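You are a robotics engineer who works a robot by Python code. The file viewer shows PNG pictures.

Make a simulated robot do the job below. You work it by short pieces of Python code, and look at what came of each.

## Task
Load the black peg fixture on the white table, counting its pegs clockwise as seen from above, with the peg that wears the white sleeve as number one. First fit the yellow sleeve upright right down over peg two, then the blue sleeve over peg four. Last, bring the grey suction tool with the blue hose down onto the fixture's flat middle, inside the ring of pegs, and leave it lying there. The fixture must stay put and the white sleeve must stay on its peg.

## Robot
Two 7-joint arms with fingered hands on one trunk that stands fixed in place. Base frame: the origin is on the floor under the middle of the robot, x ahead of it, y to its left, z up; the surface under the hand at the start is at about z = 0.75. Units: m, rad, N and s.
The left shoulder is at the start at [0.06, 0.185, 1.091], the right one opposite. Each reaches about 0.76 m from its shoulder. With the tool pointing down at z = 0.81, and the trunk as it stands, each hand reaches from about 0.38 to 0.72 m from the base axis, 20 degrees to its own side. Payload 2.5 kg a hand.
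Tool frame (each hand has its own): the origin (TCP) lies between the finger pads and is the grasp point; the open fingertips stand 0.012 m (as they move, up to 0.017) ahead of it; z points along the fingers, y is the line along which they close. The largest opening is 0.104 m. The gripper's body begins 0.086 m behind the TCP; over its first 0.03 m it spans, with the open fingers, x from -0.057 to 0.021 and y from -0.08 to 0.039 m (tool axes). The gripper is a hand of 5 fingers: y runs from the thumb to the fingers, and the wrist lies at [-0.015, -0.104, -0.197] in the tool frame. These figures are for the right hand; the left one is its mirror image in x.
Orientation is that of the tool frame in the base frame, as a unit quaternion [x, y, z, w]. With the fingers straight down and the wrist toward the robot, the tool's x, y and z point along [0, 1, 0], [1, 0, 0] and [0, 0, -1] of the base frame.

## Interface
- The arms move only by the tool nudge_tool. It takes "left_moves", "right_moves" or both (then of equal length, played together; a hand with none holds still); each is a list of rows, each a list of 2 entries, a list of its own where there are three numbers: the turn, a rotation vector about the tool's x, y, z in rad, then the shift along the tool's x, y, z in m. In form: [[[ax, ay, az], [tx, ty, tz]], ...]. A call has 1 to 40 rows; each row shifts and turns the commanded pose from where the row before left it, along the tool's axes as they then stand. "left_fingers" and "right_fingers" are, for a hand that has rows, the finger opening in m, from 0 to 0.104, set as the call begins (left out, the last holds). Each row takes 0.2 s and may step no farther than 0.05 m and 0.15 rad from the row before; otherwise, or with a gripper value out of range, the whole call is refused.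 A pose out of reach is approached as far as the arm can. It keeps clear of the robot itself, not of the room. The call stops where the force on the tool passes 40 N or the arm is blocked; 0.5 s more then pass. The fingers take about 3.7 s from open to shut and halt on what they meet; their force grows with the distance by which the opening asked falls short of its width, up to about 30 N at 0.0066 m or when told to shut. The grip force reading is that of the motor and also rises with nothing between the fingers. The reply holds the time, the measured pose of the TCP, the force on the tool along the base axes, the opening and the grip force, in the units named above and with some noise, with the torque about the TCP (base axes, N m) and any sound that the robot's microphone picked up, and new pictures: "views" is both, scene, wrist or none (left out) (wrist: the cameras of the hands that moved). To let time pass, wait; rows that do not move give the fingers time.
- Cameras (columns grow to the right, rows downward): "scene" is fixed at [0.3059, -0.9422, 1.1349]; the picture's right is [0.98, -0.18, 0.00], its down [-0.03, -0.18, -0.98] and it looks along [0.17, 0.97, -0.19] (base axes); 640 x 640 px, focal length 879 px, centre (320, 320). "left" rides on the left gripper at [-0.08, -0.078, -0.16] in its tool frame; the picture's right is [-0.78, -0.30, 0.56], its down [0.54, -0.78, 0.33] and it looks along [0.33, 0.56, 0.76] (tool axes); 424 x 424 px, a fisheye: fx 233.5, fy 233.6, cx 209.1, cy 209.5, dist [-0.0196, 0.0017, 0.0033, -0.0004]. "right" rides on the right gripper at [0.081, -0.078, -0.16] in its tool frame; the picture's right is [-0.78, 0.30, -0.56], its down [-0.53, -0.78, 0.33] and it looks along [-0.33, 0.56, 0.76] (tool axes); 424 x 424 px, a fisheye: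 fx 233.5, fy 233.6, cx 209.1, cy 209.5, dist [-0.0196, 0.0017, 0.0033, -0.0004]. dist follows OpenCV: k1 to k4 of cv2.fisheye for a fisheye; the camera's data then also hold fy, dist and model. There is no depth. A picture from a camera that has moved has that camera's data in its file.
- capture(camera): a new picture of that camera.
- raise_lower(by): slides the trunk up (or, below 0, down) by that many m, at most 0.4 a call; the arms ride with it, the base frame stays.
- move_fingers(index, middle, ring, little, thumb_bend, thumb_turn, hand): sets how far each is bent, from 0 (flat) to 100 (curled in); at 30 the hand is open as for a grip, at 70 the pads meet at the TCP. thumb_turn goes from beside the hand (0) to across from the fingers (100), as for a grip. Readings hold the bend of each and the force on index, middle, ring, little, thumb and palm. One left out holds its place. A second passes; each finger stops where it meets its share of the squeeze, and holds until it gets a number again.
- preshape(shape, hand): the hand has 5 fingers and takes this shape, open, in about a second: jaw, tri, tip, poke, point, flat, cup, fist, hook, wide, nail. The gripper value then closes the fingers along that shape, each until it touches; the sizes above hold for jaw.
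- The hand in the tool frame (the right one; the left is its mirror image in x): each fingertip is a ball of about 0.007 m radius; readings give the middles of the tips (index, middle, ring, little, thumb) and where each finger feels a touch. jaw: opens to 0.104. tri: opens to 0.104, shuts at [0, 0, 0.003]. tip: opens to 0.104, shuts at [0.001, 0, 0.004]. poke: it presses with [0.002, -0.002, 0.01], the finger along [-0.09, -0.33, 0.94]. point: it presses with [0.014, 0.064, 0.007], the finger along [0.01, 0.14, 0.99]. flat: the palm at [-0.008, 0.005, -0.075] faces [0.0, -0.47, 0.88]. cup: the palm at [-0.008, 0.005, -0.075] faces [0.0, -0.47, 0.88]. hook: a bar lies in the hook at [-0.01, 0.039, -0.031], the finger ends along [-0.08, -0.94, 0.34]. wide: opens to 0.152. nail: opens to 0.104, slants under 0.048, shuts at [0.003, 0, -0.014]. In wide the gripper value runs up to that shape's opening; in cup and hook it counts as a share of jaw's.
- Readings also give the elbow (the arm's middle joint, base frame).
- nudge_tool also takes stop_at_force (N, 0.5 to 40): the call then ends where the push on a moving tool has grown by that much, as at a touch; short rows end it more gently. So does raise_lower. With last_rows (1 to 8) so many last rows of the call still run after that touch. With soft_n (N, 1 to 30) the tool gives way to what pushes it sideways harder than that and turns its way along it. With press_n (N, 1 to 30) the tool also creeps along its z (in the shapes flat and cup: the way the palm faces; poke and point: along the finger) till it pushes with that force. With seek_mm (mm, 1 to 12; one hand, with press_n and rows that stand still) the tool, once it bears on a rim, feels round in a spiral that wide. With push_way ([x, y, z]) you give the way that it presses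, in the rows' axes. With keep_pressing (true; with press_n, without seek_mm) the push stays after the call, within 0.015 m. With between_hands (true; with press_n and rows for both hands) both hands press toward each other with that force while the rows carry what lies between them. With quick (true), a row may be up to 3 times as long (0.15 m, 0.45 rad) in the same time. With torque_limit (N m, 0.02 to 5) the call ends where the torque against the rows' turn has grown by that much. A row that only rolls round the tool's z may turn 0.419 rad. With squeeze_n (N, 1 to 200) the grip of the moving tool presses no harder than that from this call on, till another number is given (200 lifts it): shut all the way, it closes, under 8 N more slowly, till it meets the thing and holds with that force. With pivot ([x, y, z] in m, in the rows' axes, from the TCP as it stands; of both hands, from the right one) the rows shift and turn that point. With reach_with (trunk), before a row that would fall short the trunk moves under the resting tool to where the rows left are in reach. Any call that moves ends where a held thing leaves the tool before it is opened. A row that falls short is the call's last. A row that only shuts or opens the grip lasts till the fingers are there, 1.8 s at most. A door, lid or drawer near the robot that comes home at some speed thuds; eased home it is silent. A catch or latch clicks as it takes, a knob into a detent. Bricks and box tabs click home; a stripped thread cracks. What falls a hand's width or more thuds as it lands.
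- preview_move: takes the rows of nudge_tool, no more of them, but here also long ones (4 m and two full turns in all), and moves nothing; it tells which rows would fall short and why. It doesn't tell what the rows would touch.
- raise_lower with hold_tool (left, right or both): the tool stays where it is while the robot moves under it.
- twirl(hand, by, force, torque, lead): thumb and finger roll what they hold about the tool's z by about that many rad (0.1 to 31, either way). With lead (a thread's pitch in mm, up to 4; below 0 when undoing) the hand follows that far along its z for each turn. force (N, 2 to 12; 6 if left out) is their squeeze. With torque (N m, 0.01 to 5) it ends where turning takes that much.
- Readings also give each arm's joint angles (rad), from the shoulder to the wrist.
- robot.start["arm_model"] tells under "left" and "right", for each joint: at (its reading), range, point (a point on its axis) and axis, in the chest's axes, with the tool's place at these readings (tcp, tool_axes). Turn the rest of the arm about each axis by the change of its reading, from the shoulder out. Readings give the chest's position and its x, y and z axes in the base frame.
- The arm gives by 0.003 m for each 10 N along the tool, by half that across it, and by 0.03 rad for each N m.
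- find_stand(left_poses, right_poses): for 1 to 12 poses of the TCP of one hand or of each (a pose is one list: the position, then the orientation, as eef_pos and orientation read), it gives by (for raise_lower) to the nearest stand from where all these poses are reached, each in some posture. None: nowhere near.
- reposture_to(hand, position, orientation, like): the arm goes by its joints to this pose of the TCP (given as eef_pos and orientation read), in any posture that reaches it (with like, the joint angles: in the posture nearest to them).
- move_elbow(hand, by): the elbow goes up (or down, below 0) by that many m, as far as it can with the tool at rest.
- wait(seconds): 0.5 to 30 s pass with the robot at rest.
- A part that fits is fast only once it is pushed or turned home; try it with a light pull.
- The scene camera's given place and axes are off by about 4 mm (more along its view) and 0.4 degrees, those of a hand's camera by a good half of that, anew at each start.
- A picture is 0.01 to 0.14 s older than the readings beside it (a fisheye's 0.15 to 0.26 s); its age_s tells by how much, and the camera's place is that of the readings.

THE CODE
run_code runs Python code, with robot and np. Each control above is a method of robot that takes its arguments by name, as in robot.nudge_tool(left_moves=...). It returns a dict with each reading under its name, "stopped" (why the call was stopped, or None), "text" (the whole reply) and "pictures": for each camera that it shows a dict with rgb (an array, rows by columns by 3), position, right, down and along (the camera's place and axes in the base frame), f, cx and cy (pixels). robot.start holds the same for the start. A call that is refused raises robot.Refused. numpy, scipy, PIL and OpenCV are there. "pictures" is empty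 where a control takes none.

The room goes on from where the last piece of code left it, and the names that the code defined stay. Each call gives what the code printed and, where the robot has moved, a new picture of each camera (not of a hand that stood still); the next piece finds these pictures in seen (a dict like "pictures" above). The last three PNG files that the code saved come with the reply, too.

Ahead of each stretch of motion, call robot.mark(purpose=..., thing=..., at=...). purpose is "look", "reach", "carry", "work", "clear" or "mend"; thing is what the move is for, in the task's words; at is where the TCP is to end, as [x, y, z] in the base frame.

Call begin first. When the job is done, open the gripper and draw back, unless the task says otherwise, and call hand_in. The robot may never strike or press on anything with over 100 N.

Request:
begin()

```text
The code runs in /workdir/runs/start0.
t: 0.0
left_eef_pos: [0.426, 0.3067, 1.0476]
left_orientation: [0.707, 0.707, 0.0, 0.0]
left_ft_force: [-0.2, 0.3, 0.0]
left_torque: [-0.05, -0.02, -0.02]
left_grip_width: 0.1036
left_finger_force: 0.0
left_shape: jaw
left_bend: [30.0, 30.0, 30.0, 30.0, 30.0, 97.0]
left_finger forces: [0.0, 0.0, 0.1, 0.0, 0.1, 0.0]
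left_fingertips: [[-0.0065, 0.0577, 0.0027], [0.0106, 0.0589, 0.0039], [0.0279, 0.0603, -0.0002], [0.0428, 0.0572, -0.0196], [0.0001, -0.058, 0.0015]]
left_joint angles: [1.033, 0.986, -0.175, 1.941, 1.131, -1.99, 0.443]
left_elbow: [0.1978, 0.4089, 1.0349]
right_eef_pos: [0.5242, -0.0799, 1.0593]
right_orientation: [0.707, 0.708, 0.0, 0.0]
right_ft_force: [0.2, -0.8, 0.5]
right_torque: [0.02, 0.03, 0.03]
right_grip_width: 0.1038
right_finger_force: 0.0
right_shape: jaw
right_bend: [30.0, 30.0, 30.0, 30.0, 30.0, 97.0]
right_finger forces: [0.0, 0.0, 0.1, 0.0, 0.0, 0.0]
right_fingertips: [[0.0063, 0.0588, 0.0027], [-0.0111, 0.059, 0.0046], [-0.0279, 0.0593, -0.0002], [-0.0431, 0.0572, -0.0194], [-0.0004, -0.0586, 0.0031]]
right_joint angles: [1.737, 0.494, -1.194, 1.553, -1.995, 1.686, -2.189]
right_elbow: [0.3036, -0.2949, 1.1397]
trunk travel left (down, up): [-0.486, 0.454]
chest position: [-0.0006, -0.0006, 1.0918]
chest axes: [[1.0, 0.0004, 0.0], [-0.0004, 1.0, 0.0], [0.0, 0.0, 1.0]]
at 0 s; pictures: scene, right, left
```

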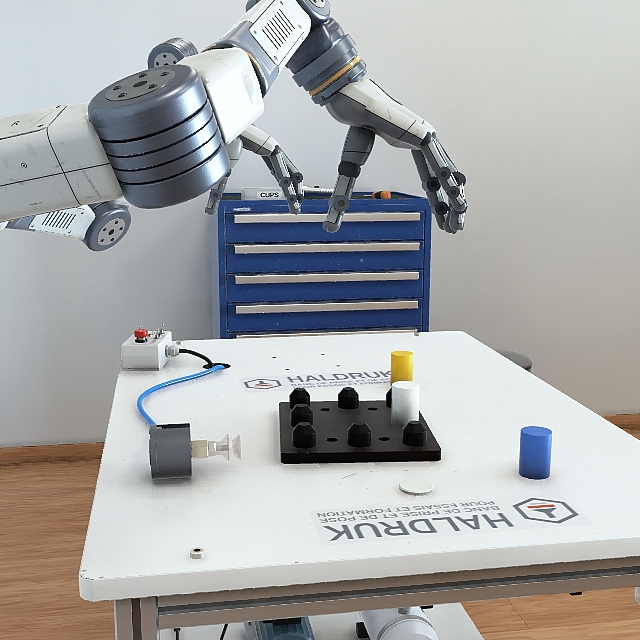

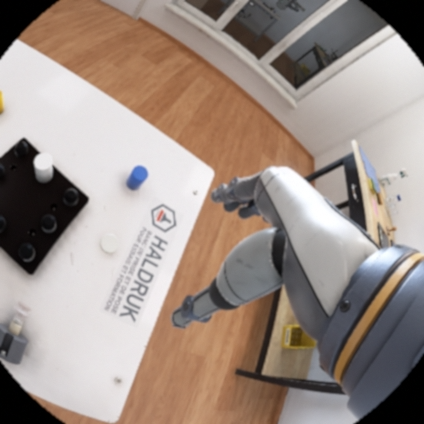

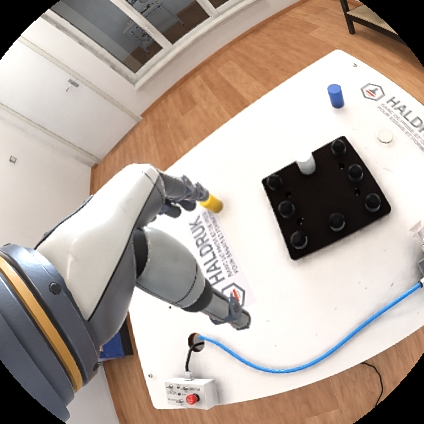

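```python
import cv2, json
from PIL import Image
S=robot.start
print(S.keys())
for k,p in S['pictures'].items():
    print(k,{a:(b if a!='rgb' else b.shape) for a,b in p.items()})
print(S['arm_model'])
def crop(p,box,s,name):
    im=Image.fromarray(p['rgb'] if isinstance(p,dict) else p).crop(box); im=im.resize((im.width*s,im.height*s),Image.BICUBIC); im.save(name)
P0=S['pictures']
crop(P0['scene'],(260,330,460,480),5,'a.png')
crop(P0['scene'],(110,310,290,500),5,'b.png')
crop(P0['left'],(190,70,424,310),4,'c.png')
```

```text
dict_keys(['stopped', 'text', 't', 'left_eef_pos', 'left_orientation', 'left_ft_force', 'left_torque', 'left_grip_width', 'left_finger_force', 'left_shape', 'left_bend', 'left_finger forces', 'left_fingertips', 'left_joint angles', 'left_elbow', 'right_eef_pos', 'right_orientation', 'right_ft_force', 'right_torque', 'right_grip_width', 'right_finger_force', 'right_shape', 'right_bend', 'right_finger forces', 'right_fingertips', 'right_joint angles', 'right_elbow', 'trunk travel left (down, up)', 'chest position', 'chest axes', 'pictures', 'arm_model'])
scene {'position': array([ 0.3059, -0.9422,  1.1349]), 'right': array([ 0.9844, -0.176 ,  0.    ]), 'down': array([-0.0327, -0.1827, -0.9826]), 'along': array([ 0.1729,  0.9673, -0.1856]), 'f': 879.2, 'cx': 320.0, 'cy': 320.0, 'age_s': 0.102, 'rgb': (640, 640, 3)}
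right {'position': array([0.4458, 0.    , 1.2186]), 'right': array([ 0.2976, -0.776 ,  0.556 ]), 'down': array([-0.7766, -0.5356, -0.3318]), 'along': array([ 0.5553, -0.333 , -0.7621]), 'f': 233.5, 'cx': 209.1, 'cy': 209.5, 'fy': 233.6, 'dist': array([-0.0196,  0.0017,  0.0033, -0.0004]), 'model': 'fisheye', 'age_s': 0.223, 'rgb': (424, 424, 3)}
left {'position': array([0.348 , 0.2271, 1.2056]), 'right': array([-0.2945, -0.7759, -0.5579]), 'down': array([-0.7771,  0.5342, -0.3328]), 'along': array([ 0.5563,  0.3355, -0.7602]), 'f': 233.5, 'cx': 209.1, 'cy': 209.5, 'fy': 233.6, 'dist': array([-0.0196,  0.0017,  0.0033, -0.0004]), 'model': 'fisheye', 'age_s': 0.222, 'rgb': (424, 424, 3)}
{'left': {'at': [1.03376, 0.98698, -0.17436, 1.94098, 1.1301, -1.9902, 0.44279], 'range': [[-1.15192, 2.96706], [-0.40143, 2.56563], [-2.56563, 2.56563], [0.03491, 2.51327], [-2.86234, 2.86234], [-2.00713, 2.00713], [-3.00197, 3.00197]], 'point': [[0.06, 0.1262, 0.0], [0.06, 0.185, 0.0], [0.0984, 0.2526, -0.0228], [0.2005, 0.4084, -0.0607], [0.2483, 0.3907, 0.008], [0.3215, 0.3216, 0.1533], [0.3546, 0.3216, 0.1094]], 'axis': [[0.0, -1.0, 0.0], [0.5115, 0.0, 0.8593], [-0.4737, -0.8343, 0.282], [0.6173, -0.5429, -0.5693], [-0.4142, 0.391, -0.8219], [-0.3416, -0.9038, -0.2578], [-0.6018, -0.0003, 0.7986]], 'slides': [False, False, False, False, False, False, False], 'tcp': [0.426, 0.3066, -0.0439], 'tool_axes': [[-0.0006, 1.0, 0.0], [1.0, 0.0006, 0.0], [0.0, 0.0, -1.0]]}, 'right': {'at': [1.73573, 0.4934, -1.19398, 1.55334, -1.99491, 1.68599, -2.18777], 'range': [[-1.15192, 2.96706], [-0.40143, 2.56563], [-2.56563, 2.56563], [0.03491, 2.51327], [-2.86234, 2.86234], [-2.00713, 2.00713], [-3.00197, 3.00197]], 'point': [[0.06, -0.1262, 0.0], [0.06, -0.185, 0.0], [0.1304, -0.2234, 0.0117], [0.302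, -0.2965, 0.0478], [0.3517, -0.2388, 0.0869], [0.4205, -0.0955, 0.1643], [0.4535, -0.0955, 0.1204]], 'axis': [[0.0, -1.0, 0.0], [0.1642, 0.0, -0.9864], [0.8687, -0.4737, 0.1446], [-0.3246, -0.324, 0.8886], [0.3891, 0.8106, 0.4377], [-0.6522, 0.5779, -0.4905], [0.6016, 0.0008, -0.7988]], 'slides': [False, False, False, False, False, False, False], 'tcp': [0.5248, -0.0804, -0.033], 'tool_axes': [[-0.0012, 1.0, 0.0002], [1.0, 0.0012, -0.0003], [-0.0003, 0.0002, -1.0]]}}
at 0 s; pictures: a.png, b.png, c.png
```

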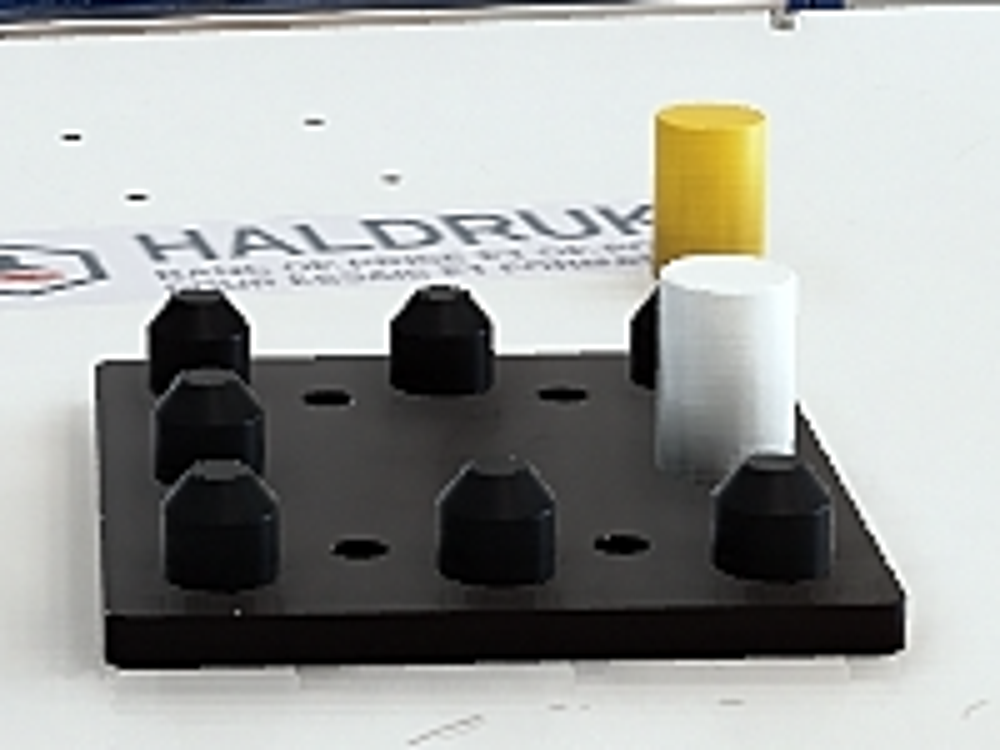

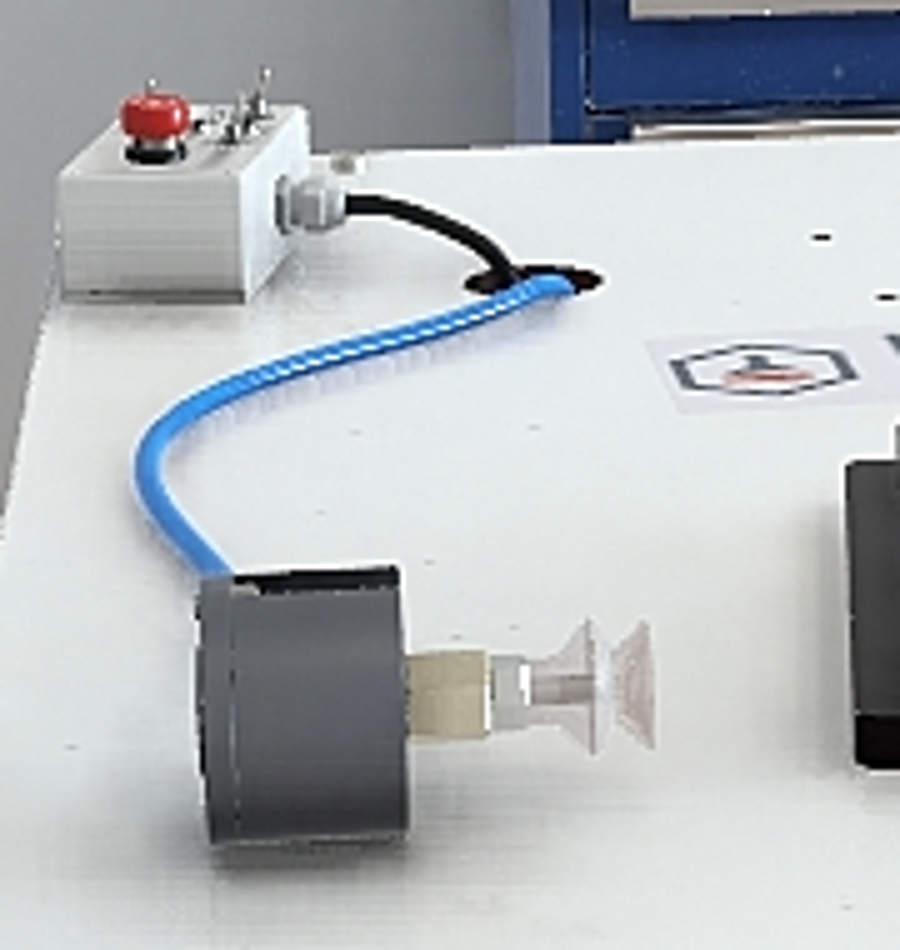

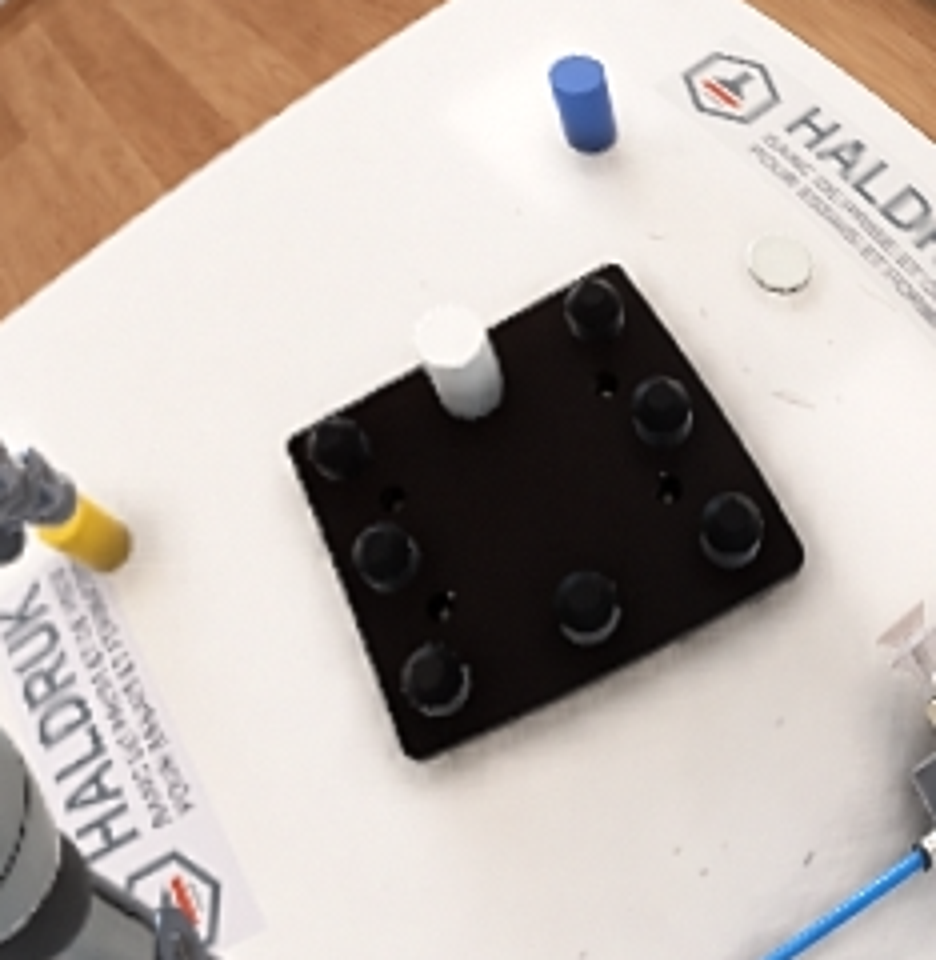

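```python
from scipy.spatial.transform import Rotation as Rot
def proj(p,X):
    X=np.asarray(X,float); d=X-p['position']
    x=d@p['right']; y=d@p['down']; z=d@p['along']
    if p.get('model')=='fisheye':
        r=np.hypot(x,y); th=np.arctan2(r,z); k=p['dist']
        td=th*(1+k[0]*th**2+k[1]*th**4+k[2]*th**6+k[3]*th**8)
        s=td/np.maximum(r,1e-12)
        return np.stack([p['cx']+p['f']*x*s,p['cy']+p['fy']*y*s],-1)
    return np.stack([p['cx']+p['f']*x/z,p['cy']+p['f']*y/z],-1)
def ray(p,uv):
    u,v=uv
    if p.get('model')=='fisheye':
        a=(u-p['cx'])/p['f']; b=(v-p['cy'])/p['fy']; td=np.hypot(a,b); k=p['dist']; th=td
        for _ in range(20): th=td/(1+k[0]*th**2+k[1]*th**4+k[2]*th**6+k[3]*th**8)
        d=np.array([a/td*np.sin(th),b/td*np.sin(th),np.cos(th)])
    else:
        d=np.array([(u-p['cx'])/p['f'],(v-p['cy'])/p['f'],1])
    d=d[0]*p['right']+d[1]*p['down']+d[2]*p['along']
    return d/np.linalg.norm(d)
def onz(p,uv,z):
    d=ray(p,uv); return p['position']+d*(z-p['position'][2])/d[2]
def tri(obs):
    A=np.zeros((3,3));b=np.zeros(3)
    for p,uv in obs:
        d=ray(p,uv); M=np.eye(3)-np.outer(d,d); A+=M; b+=M@p['position']
    X=np.linalg.solve(A,b)
    return X,[np.round(proj(p,X)-uv,1) for p,uv in obs]
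def avg(cam,n=6):
    ps=[]
    for i in range(n):
        r=robot.capture(camera=cam); ps.append(r['pictures'][cam])
    p=dict(ps[-1]); p['rgb']=np.mean([q['rgb'].astype(float) for q in ps],0).round().astype(np.uint8)
    for k in ['position','right','down','along']: p[k]=np.mean([q[k] for q in ps],0)
    return p
def ortho(p,z,x0=0.2,x1=0.8,y0=-0.3,y1=0.45,res=0.00075,gamma=1):
    xs=np.arange(x1,x0,-res); ys=np.arange(y1,y0,-res)
    Y,X=np.meshgrid(ys,xs); uv=proj(p,np.stack([X,Y,np.full_like(X,z)],-1)).astype(np.float32)
    im=cv2.remap(p['rgb'],uv[...,0],uv[...,1],cv2.INTER_CUBIC)
    im=(255*(im/255.)**gamma).astype(np.uint8)
    st=0.05 if x1-x0>0.25 else 0.02
    for x in np.arange(np.ceil(x0/st)*st,x1,st):
        r=int(round((x1-x)/res)); cv2.line(im,(0,r),(im.shape[1],r),(0,200,0),1); cv2.putText(im,'%.2f'%x,(0,r-2),0,0.4,(255,0,0))
    for y in np.arange(np.ceil(y0/st)*st,y1,st):
        c=int(round((y1-y)/res)); cv2.line(im,(c,0),(c,im.shape[0]),(0,200,0),1); cv2.putText(im,'%.2f'%y,(c+2,12),0,0.4,(255,0,0))
    return im
A0={c:avg(c) for c in ['scene','left','right']}
for c in A0: print(c,A0[c]['position'])
Image.fromarray(ortho(A0['left'],0.75)).save('a.png')
Image.fromarray(ortho(A0['right'],0.75)).save('b.png')
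crop(A0['right'],(0,80,200,380),4,'c.png')
```

```text
scene [ 0.3059 -0.9422  1.1349]
left [0.348  0.2271 1.2056]
right [0.4458 0.     1.2186]
at 0 s; pictures: a.png, b.png, c.png
```

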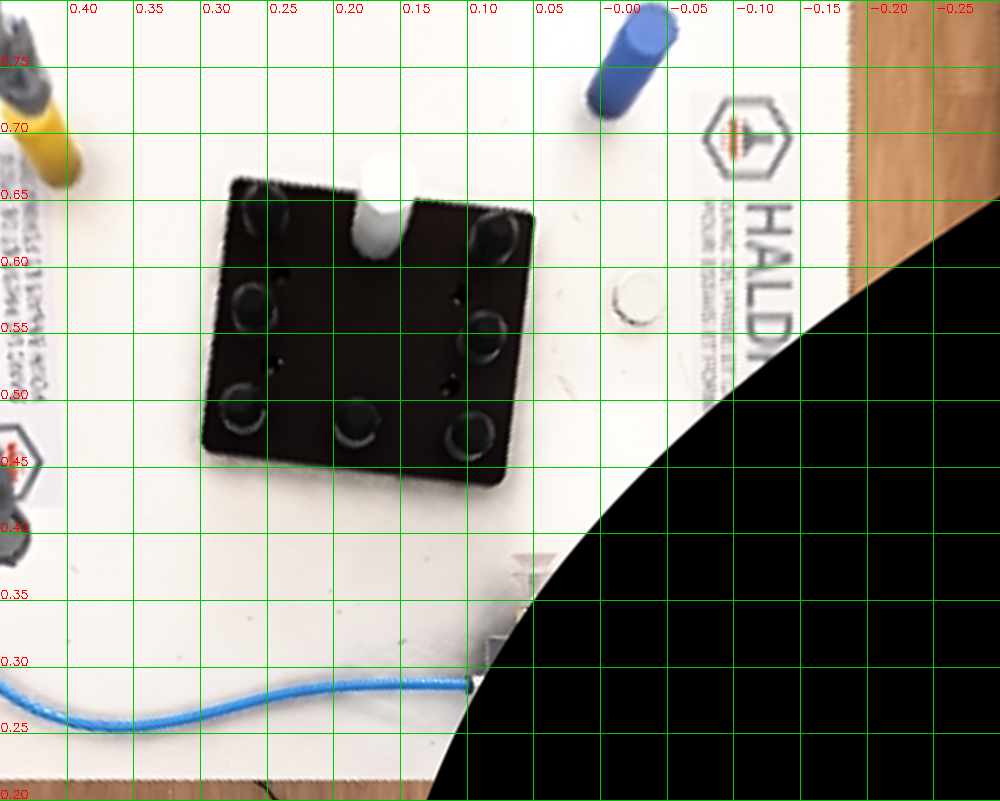

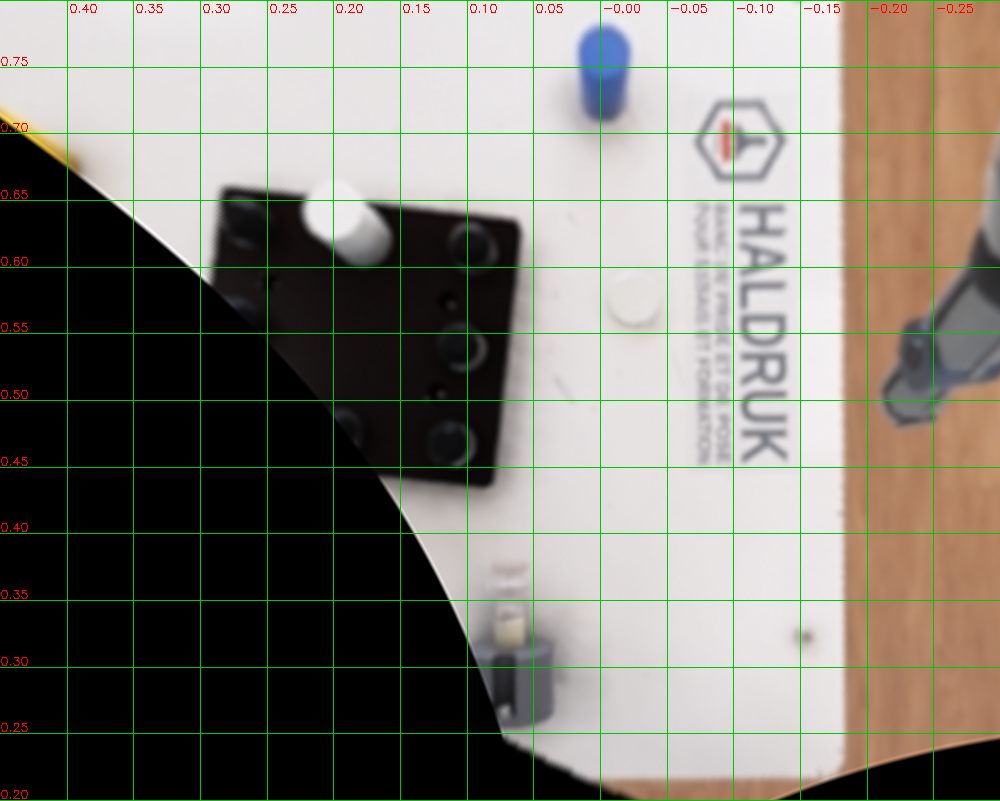

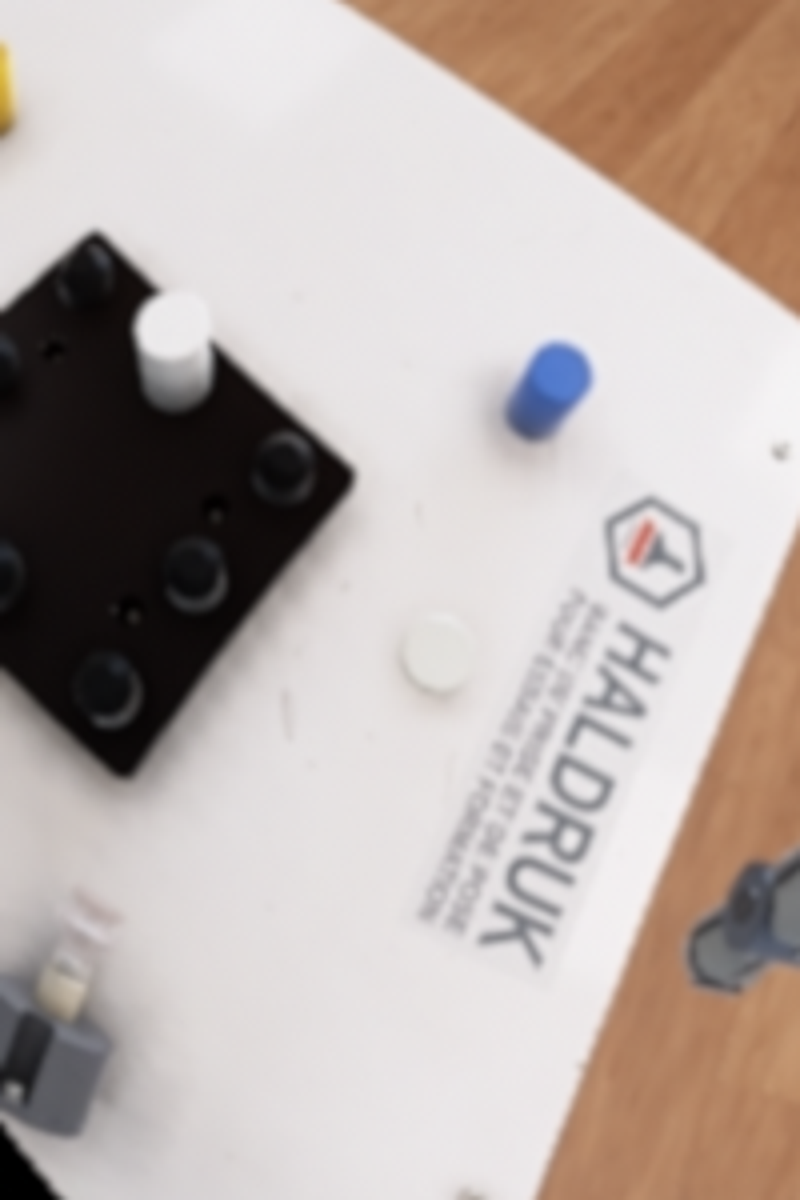

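```python
def zoom(p,box,s,name=None,gamma=1,grid=10,pts=None,polys=None):
    rgb=p['rgb']; x0,y0,x1,y1=box
    M=np.array([[s,0,-x0*s],[0,s,-y0*s]],float)  # out pixel = (u-x0)*s
    im=cv2.warpAffine(rgb,M,((x1-x0)*s,(y1-y0)*s),flags=cv2.INTER_CUBIC)
    im=np.ascontiguousarray((255*(im/255.)**gamma).astype(np.uint8))
    if grid:
        for u in range(int(np.ceil(x0/grid)*grid),x1,grid):
            cv2.line(im,((u-x0)*s,0),((u-x0)*s,8),(255,0,0),1); cv2.putText(im,str(u),((u-x0)*s+2,18),0,0.35,(255,0,0))
        for v in range(int(np.ceil(y0/grid)*grid),y1,grid):
            cv2.line(im,(0,(v-y0)*s),(8,(v-y0)*s),(255,0,0),1); cv2.putText(im,str(v),(10,(v-y0)*s+4),0,0.35,(255,0,0))
    if pts is not None:
        for q in proj(p,pts):
            cv2.circle(im,(int(round((q[0]-x0)*s)),int(round((q[1]-y0)*s))),2,(255,0,0),-1)
    if polys is not None:
        for pl in polys:
            q=(proj(p,pl)-[x0,y0])*s
            cv2.polylines(im,[np.round(q*16).astype(np.int32)],False,(0,255,0),1,cv2.LINE_AA,4)
    if name: Image.fromarray(im).save(name)
    return im
zoom(A0['scene'],(270,340,450,470),6,'a.png',0.6)
zoom(A0['left'],(250,120,400,270),7,'b.png',0.5)
zoom(A0['right'],(0,130,150,280),7,'c.png',0.5)
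```

```text
at 0 s; pictures: a.png, b.png, c.png
```

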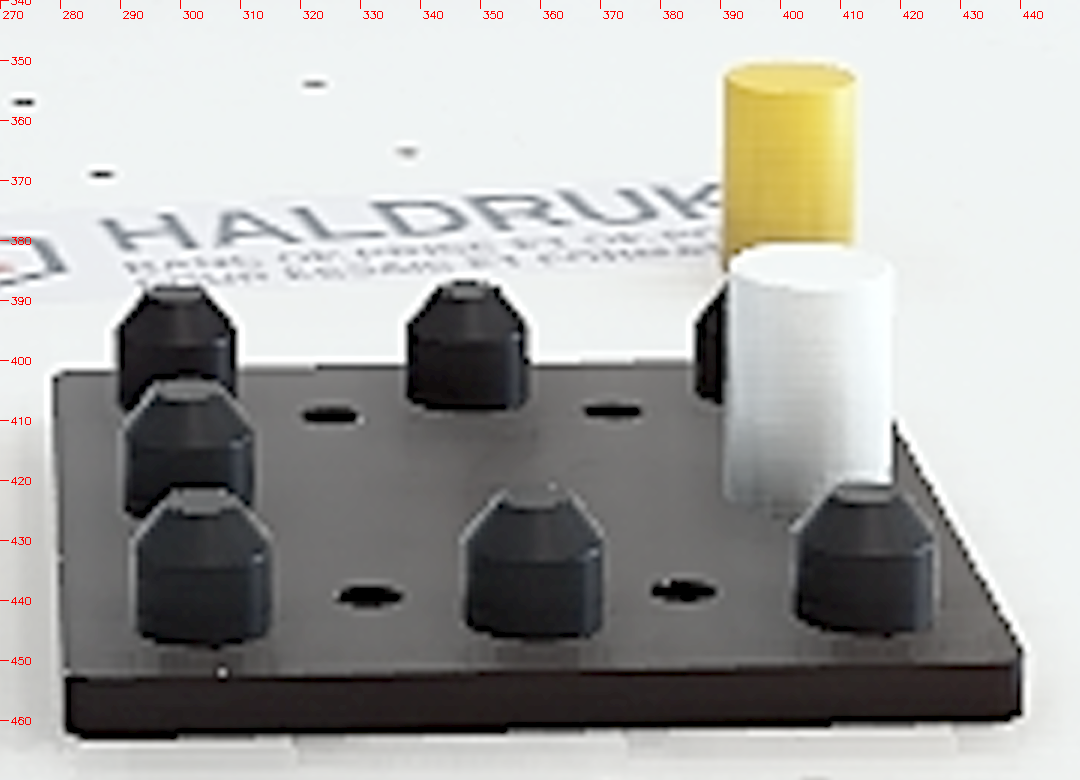

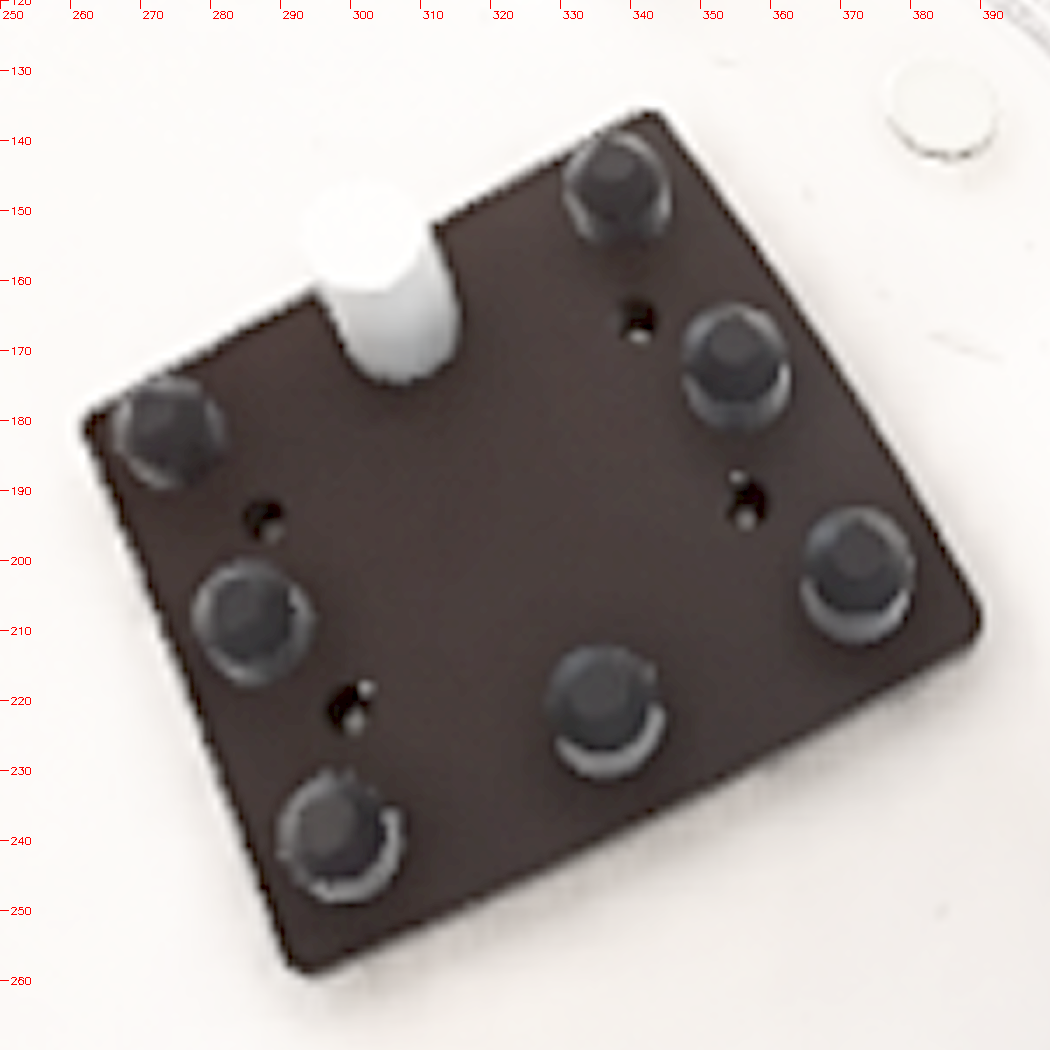

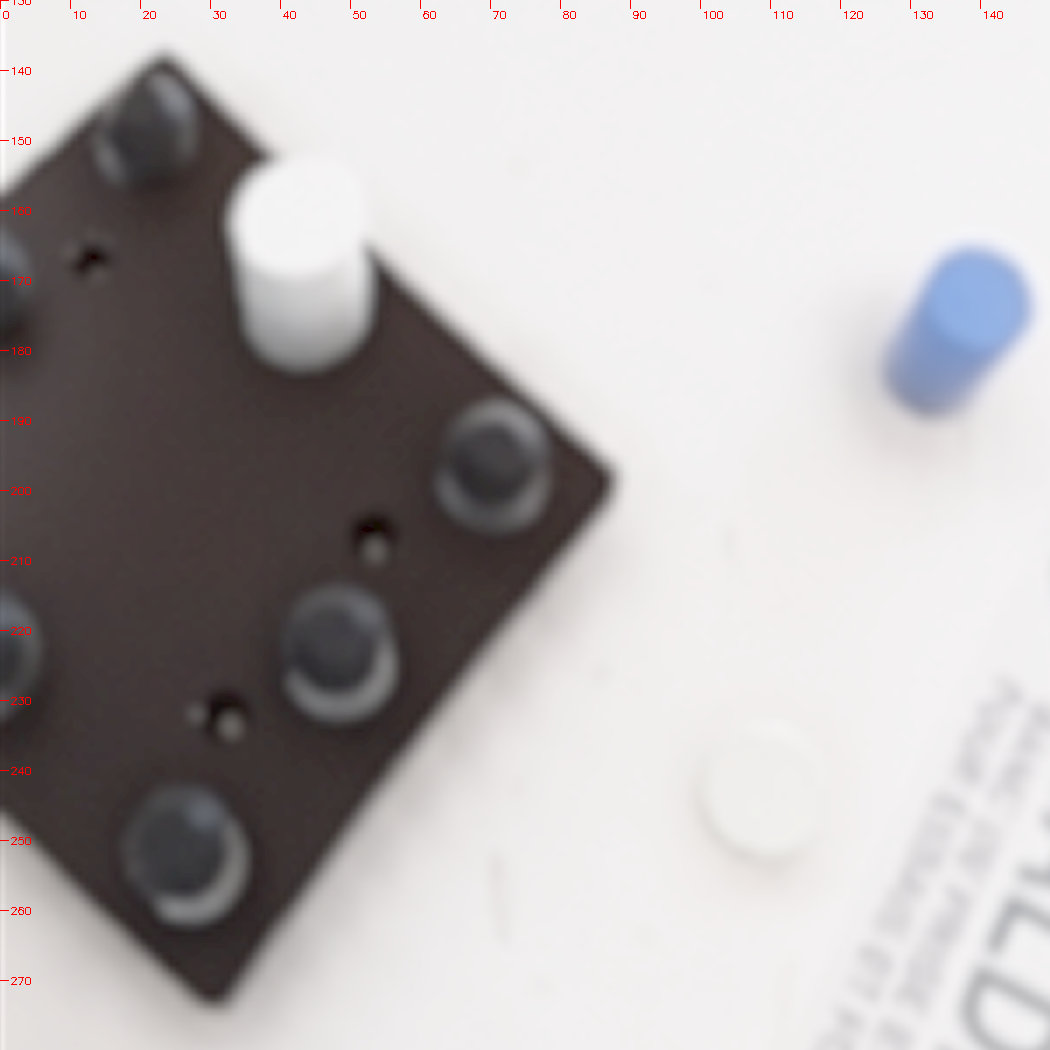

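```python
sc,L0,R0=A0['scene'],A0['left'],A0['right']
fs=lambda x,y:np.array([270+x/6,340+y/6]); fl=lambda x,y:np.array([250+x/7,120+y/7]); fr=lambda x,y:np.array([x/7,130+y/7])
pts={'h_fr':[(sc,fs(683,591)),(L0,fl(638,320)),(R0,fr(374,538))],
'h_nr':[(sc,fs(369,596)),(L0,fl(747,503)),(R0,fr(226,714))],
'h_fl':[(sc,fs(612,411)),(L0,fl(265,518)),(R0,fr(89,263))],
'h_nl':[(sc,fs(329,415)),(L0,fl(349,706))],
'p2':[(sc,fs(866,491)),(L0,fl(614,170)),(R0,fr(496,444))],
'p3':[(sc,fs(534,494)),(L0,fl(734,345)),(R0,fr(334,635))],
'p4':[(sc,fs(203,497)),(L0,fl(859,553)),(R0,fr(172,846))],
'p5':[(sc,fs(189,389)),(L0,fl(599,690))],
'p6':[(sc,fs(176,292)),(L0,fl(325,820))],
'p7':[(sc,fs(467,289)),(L0,fl(238,602))],
'w':[(sc,fs(811,266)),(L0,fl(363,238)),(R0,fr(298,213))],
}
for k,o in pts.items(): print(k,*tri(o))
zoom(sc,(500,410,570,490),10,'a.png',1)
zoom(L0,(310,70,400,150),10,'b.png',1)
zoom(L0,(170,170,250,240),10,'c.png',1)
```

```text
h_fr [0.57112167 0.10903408 0.77288215] [array([-4.6,  2.1]), array([-0.5, -1.7]), array([ 0.7, -1.5])]
h_nr [0.5051551  0.11716773 0.77373641] [array([-3.9,  1.5]), array([-0.5, -1.9]), array([ 0.2, -1.1])]
h_fl [0.58525875 0.23702621 0.77439507] [array([-4.8,  2.3]), array([-0.1, -1.7]), array([ 0.8, -2.2])]
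h_nl [0.52122071 0.24564227 0.77594705] [array([-2.8,  1.1]), array([-1. , -1.9])]
p2 [0.60488968 0.09006395 0.79777898] [array([-5.3,  3.2]), array([-1.1, -2.5]), array([ 0.5, -1.2])]
p3 [0.53569226 0.09778711 0.7995102 ] [array([-4.7,  2.4]), array([-0.5, -2.5]), array([ 0.1, -1.6])]
p4 [0.46683623 0.10573672 0.80096616] [array([-4.6,  1.9]), array([-0. , -2.4]), array([-0.2, -2. ])]
p5 [0.47776689 0.1861631  0.80169351] [array([-3.4,  1.1]), array([-1.2, -2.4])]
p6 [0.48737038 0.26450381 0.80289564] [array([-2.9,  1. ]), array([-1. , -2.1])]
p7 [0.55598179 0.25647331 0.80148174] [array([-3.4,  1.7]), array([-1.3, -2.5])]
w [0.61469684 0.16932798 0.82574859] [array([-4.8,  2.8]), array([-0.9, -2.1]), array([ 0.9, -1.5])]
at 0 s; pictures: a.png, b.png, c.png
```

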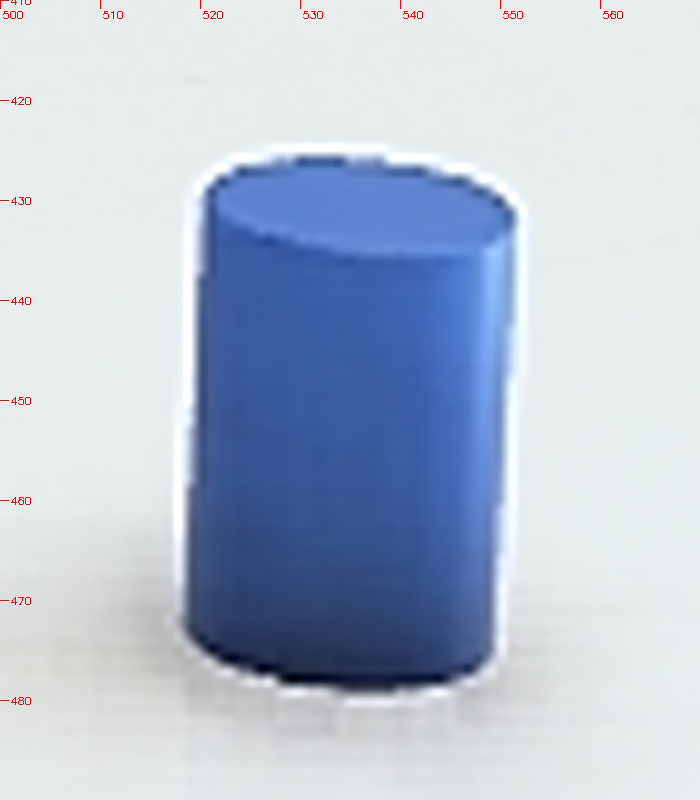

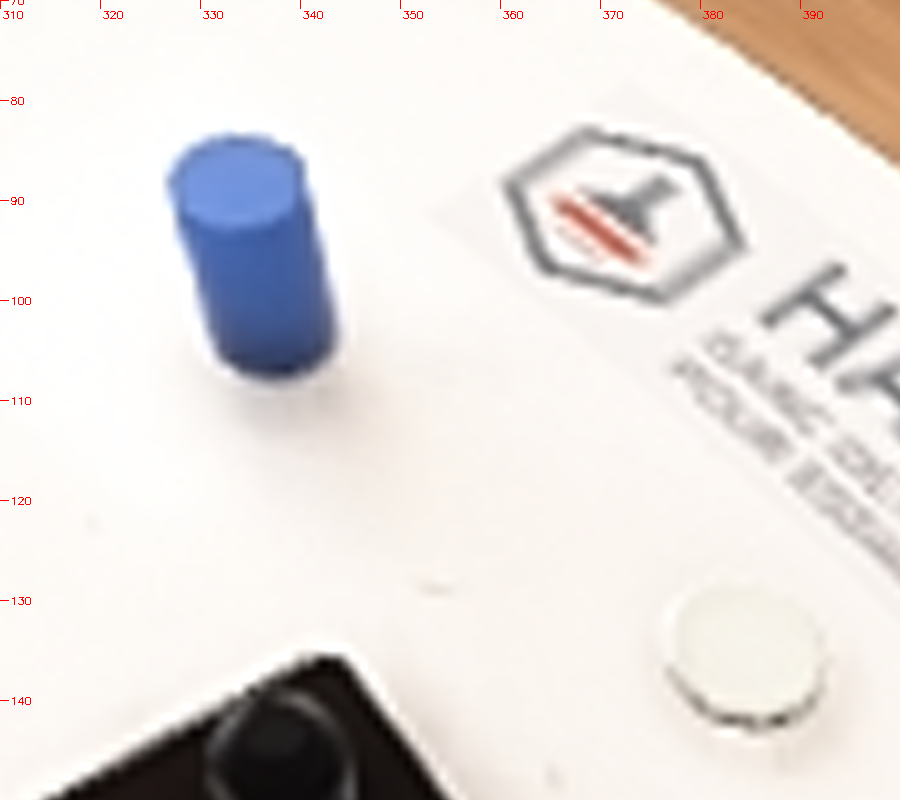

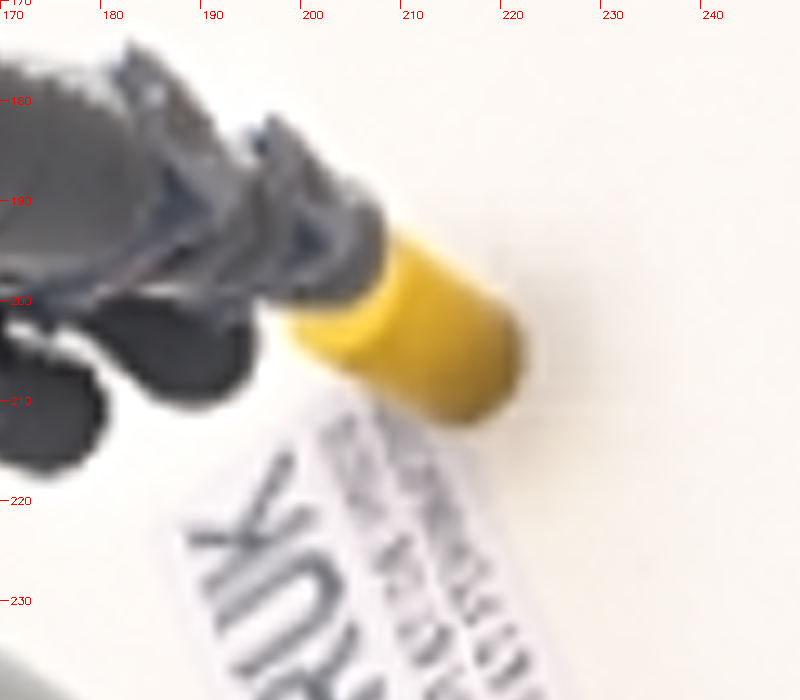

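```python
a=zoom(sc,(505,490,590,530),10); b=zoom(sc,(220,360,305,400),10)
Image.fromarray(np.vstack([a,b])).save('a.png')
a=zoom(R0,(140,180,220,245),10); 
Image.fromarray(a).save('b.png')
zoom(L0,(140,270,270,420),7,'c.png')
```

```text
at 0 s; pictures: a.png, b.png, c.png
```

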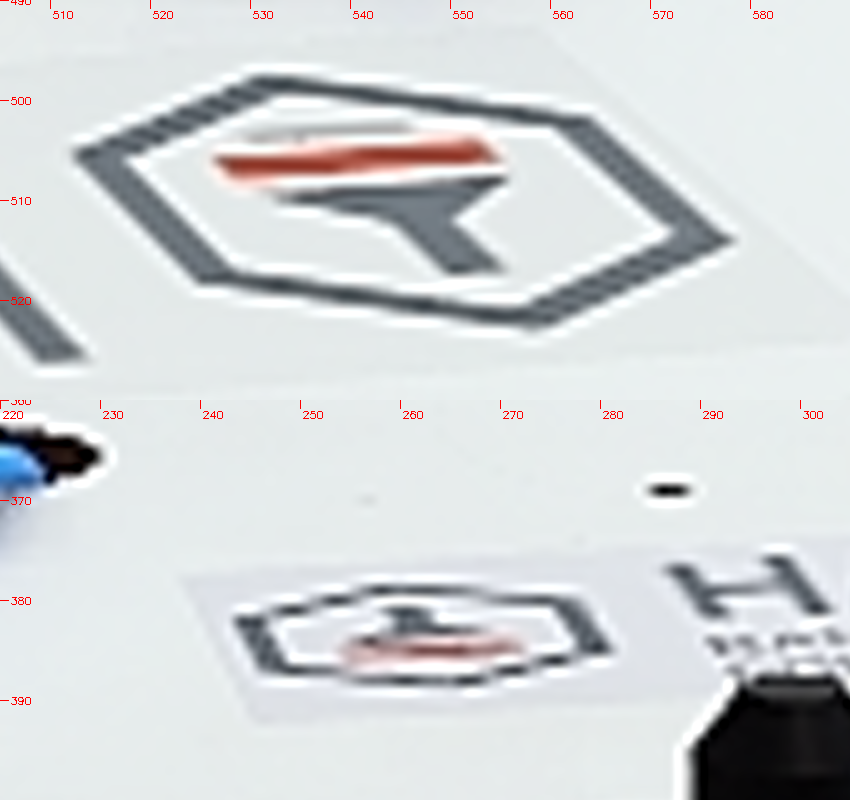

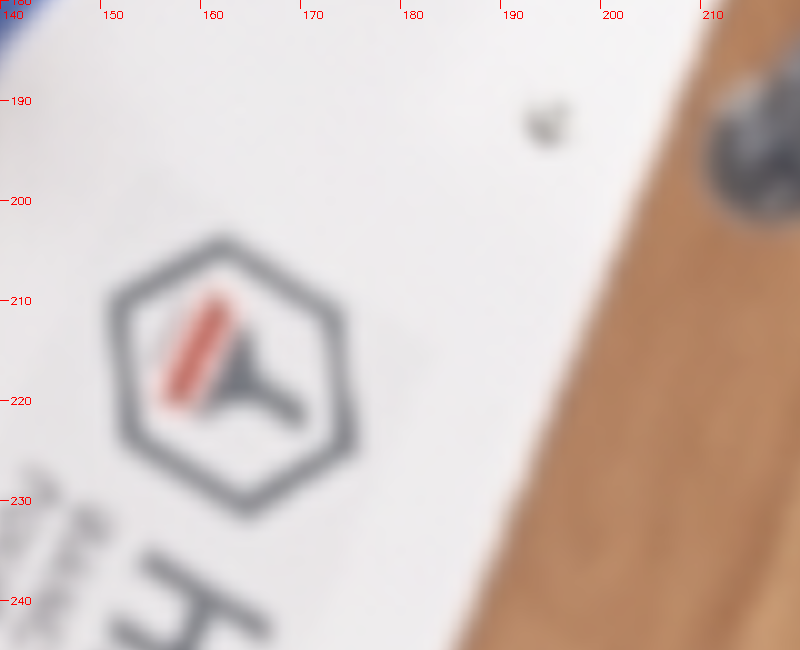

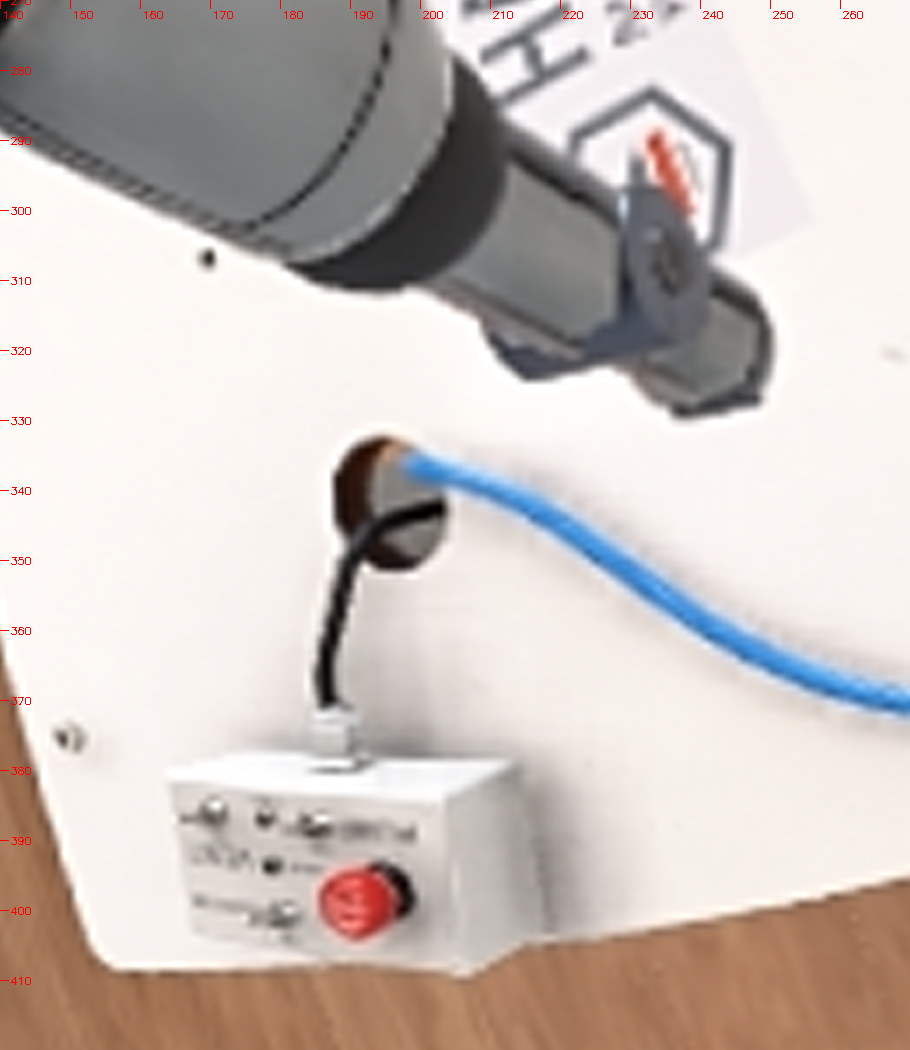

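```python
from scipy.optimize import least_squares
sc['cam']='scene';L0['cam']='left';R0['cam']='right'
F=lambda x0,y0,s:(lambda x,y:np.array([x0+x/s,y0+y/s]))
s1=F(505,490,10); s2=F(220,320,10); r1=F(140,180,10); l1=F(310,70,10); l2=F(140,270,7)
OBS=[]
def add(n,p,uv,s=0.4): OBS.append((n,p,np.array(uv,float),s))
for k,o in pts.items():
    for p,uv in o: add(k,p,uv,0.4 if (p is sc or k[0]=='h') else 0.7)
# hexagon 1 vertices (mid-line)
H=[((264,82),(129,434),(549,267)),((572,124),(119,305),(511,185)),((708,237),(223,247),(584,134)),((535,318),(334,316),(702,161)),((212,275),(348,445),(739,246)),((99,159),(246,510),(669,300))]
# scene (264,82) is the +y vertex
H=[((264,82),(119,305),(511,185)),((572,124),(223,247),(584,134)),((708,237),(334,316),(702,161)),((535,318),(348,445),(739,246)),((212,275),(246,510),(669,300)),((99,159),(129,434),(549,267))]
for i,(a,b,c) in enumerate(H):
    add('t_a%d'%i,sc,s1(*a));add('t_a%d'%i,R0,r1(*b));add('t_a%d'%i,L0,l1(*c))
for i,(a,c) in enumerate([((598,650),(653,92)),((458,683),(728,145)),((563,601),(574,136))]):
    add('t_b%d'%i,sc,s2(*a),0.5);add('t_b%d'%i,L0,l2(*c))
add('t_hole',sc,fs(24,102));add('t_hole',L0,l2(208,259))
add('blue_t',sc,(536,430.6));add('blue_b',sc,(534.0,474.0),0.6);add('blue_t',L0,l1(237,182));add('blue_b',L0,l1(276,337),0.6);add('blue_t',R0,fr(978,298));add('blue_b',R0,fr(928,372),0.7)
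add('yel_t',sc,fs(789,78));add('yel_b',L0,(215.8,206.0),0.6);add('yel_t',L0,(203.0,198.0),1.0)
def corr(p,c):
    q=dict(p); R=np.stack([p['right'],p['down'],p['along']],1)
    q['position']=p['position']+R@c[:3]; R2=R@Rot.from_rotvec(c[3:]).as_matrix()
    q['right'],q['down'],q['along']=R2.T; return q
GR={'w':(1,0),'p2':(1,-1),'p3':(0,-1),'p4':(-1,-1),'p5':(-1,0),'p6':(-1,1),'p7':(0,1),'p8':(1,1)}
HG={'h_fr':(1,-1),'h_nr':(-1,-1),'h_fl':(1,1),'h_nl':(-1,1)}
G0=dict(zt=.755,fx=.546,fy=.177,yaw=-.12,a=.07,b=.08,ha=.033,hb=.064,zp=.77,zpeg=.798,zw=.825,bx=.72,by=0,yx=.67,yy=.4,hs=.055)
def fixpt(G,u,v,z):
    c,s=np.cos(G['yaw']),np.sin(G['yaw']); return np.array([G['fx']+c*u-s*v,G['fy']+s*u+c*v,z])
def point(n,G):
    if n in GR: return fixpt(G,GR[n][0]*G['a'],GR[n][1]*G['b'],G['zw'] if n=='w' else G['zpeg'])
    if n in HG: return fixpt(G,HG[n][0]*G['ha'],HG[n][1]*G['hb'],G['zp'])
    if n.startswith('blue_'): return np.array([G['bx'],G['by'],G['zt']+(G['hs'] if n[-1]=='t' else 0)])
    if n.startswith('yel_'): return np.array([G['yx'],G['yy'],G['zt']+(G['hs'] if n[-1]=='t' else 0)])
    if n.startswith('t_'): return np.array([G[n+'x'],G[n+'y'],G['zt']])
    if n.startswith('k_'): return KNOWN[n]
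    return np.array([G[n+'x'],G[n+'y'],G[n+'z']])
KNOWN={}; PRI={}
def BA(show=True):
    global G,C
    g=dict(G0)
    for n,p,uv,s in OBS:
        if n[:2] in('t_','f_') and n+'x' not in g:
            X=onz(p,uv,.755); g[n+'x'],g[n+'y']=X[:2]
            if n[:2]=='f_': g[n+'z']=.755
    ks=list(g); cams=['scene','left','right']
    sig=np.array([.003,.003,.006]+[.005]*3+([.0018,.0018,.003]+[.003]*3)*2)
    def un(x): return dict(zip(ks,x[18:])),{c:x[6*i:6*i+6] for i,c in enumerate(cams)}
    def res(x):
        G,C=un(x); cache={}; r=[x[:18]/sig]
        for n,p,uv,s in OBS:
            if id(p) not in cache: cache[id(p)]=corr(p,C[p['cam']])
            r.append((proj(cache[id(p)],point(n,G))-uv)/s)
        for k,(v,s) in PRI.items(): r.append([(G[k]-v)/s])
        return np.concatenate(r)
    o=least_squares(res,np.r_[np.zeros(18),[g[k] for k in ks]],x_scale=0.01)
    G,C=un(o.x); sd=np.sqrt(np.diag(np.linalg.pinv(o.jac.T@o.jac)))
    if show:
        print('cost',o.cost,len(o.fun))
        for c in C: print(c,np.round(C[c],4))
        print({k:(round(float(G[k]),4),round(float(sd[18+i]),4)) for i,k in enumerate(ks) if k in G0})
        for i,(n,p,uv,s) in enumerate(OBS):
            e=o.fun[18+2*i:20+2*i]
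            if np.abs(e).max()>1.8: print(n,p['cam'],np.round(e*s,2))
        for n in ['p2','p4','w']: print(n,point(n,G).round(4))
BA()
```

```text
cost 1524.659313085572 146
scene [-0.0003  0.0014  0.003  -0.0096 -0.0053 -0.0005]
left [-0.0006  0.0001  0.0014 -0.0057  0.004  -0.0048]
right [ 0.0009  0.0005 -0.001  -0.0036  0.0037  0.0045]
{'zt': (0.7494, 0.0028), 'fx': (0.545, 0.0019), 'fy': (0.1778, 0.0017), 'yaw': (-0.1145, 0.0027), 'a': (0.0699, 0.0004), 'b': (0.0807, 0.0006), 'ha': (0.0335, 0.0003), 'hb': (0.0654, 0.0005), 'zp': (0.7634, 0.0027), 'zpeg': (0.7902, 0.0026), 'zw': (0.8167, 0.0026), 'bx': (0.7266, 0.0024), 'by': (-0.0053, 0.0017), 'yx': (0.6739, 0.0026), 'yy': (0.4074, 0.0029), 'hs': (0.0528, 0.0005)}
p2 left [-0.53 -1.35]
t_a0 scene [ 2.5  -0.39]
t_a0 right [ 0.23 -0.96]
t_a0 left [3.06 8.3 ]
t_a1 scene [0.34 1.93]
t_a1 right [1.82 2.15]
t_a1 left [-4.66  5.  ]
t_a2 scene [-1.75  2.84]
t_a2 right [1.5  3.14]
t_a2 left [-8.16 -2.37]
t_a3 scene [-2.16  0.55]
t_a3 right [-0.09  0.88]
t_a3 left [-2.95 -7.74]
t_a4 scene [-0.22 -2.24]
t_a4 right [-1.68 -2.09]
t_a4 left [ 5.21 -4.65]
t_a5 scene [ 2.19 -2.96]
t_a5 right [-1.32 -3.13]
t_a5 left [8.23 3.42]
p2 [0.6052 0.0897 0.7902]
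p4 [0.4663 0.1057 0.7902]
w [0.6144 0.1698 0.8167]
at 0 s; pictures: none, as the robot has not moved
```

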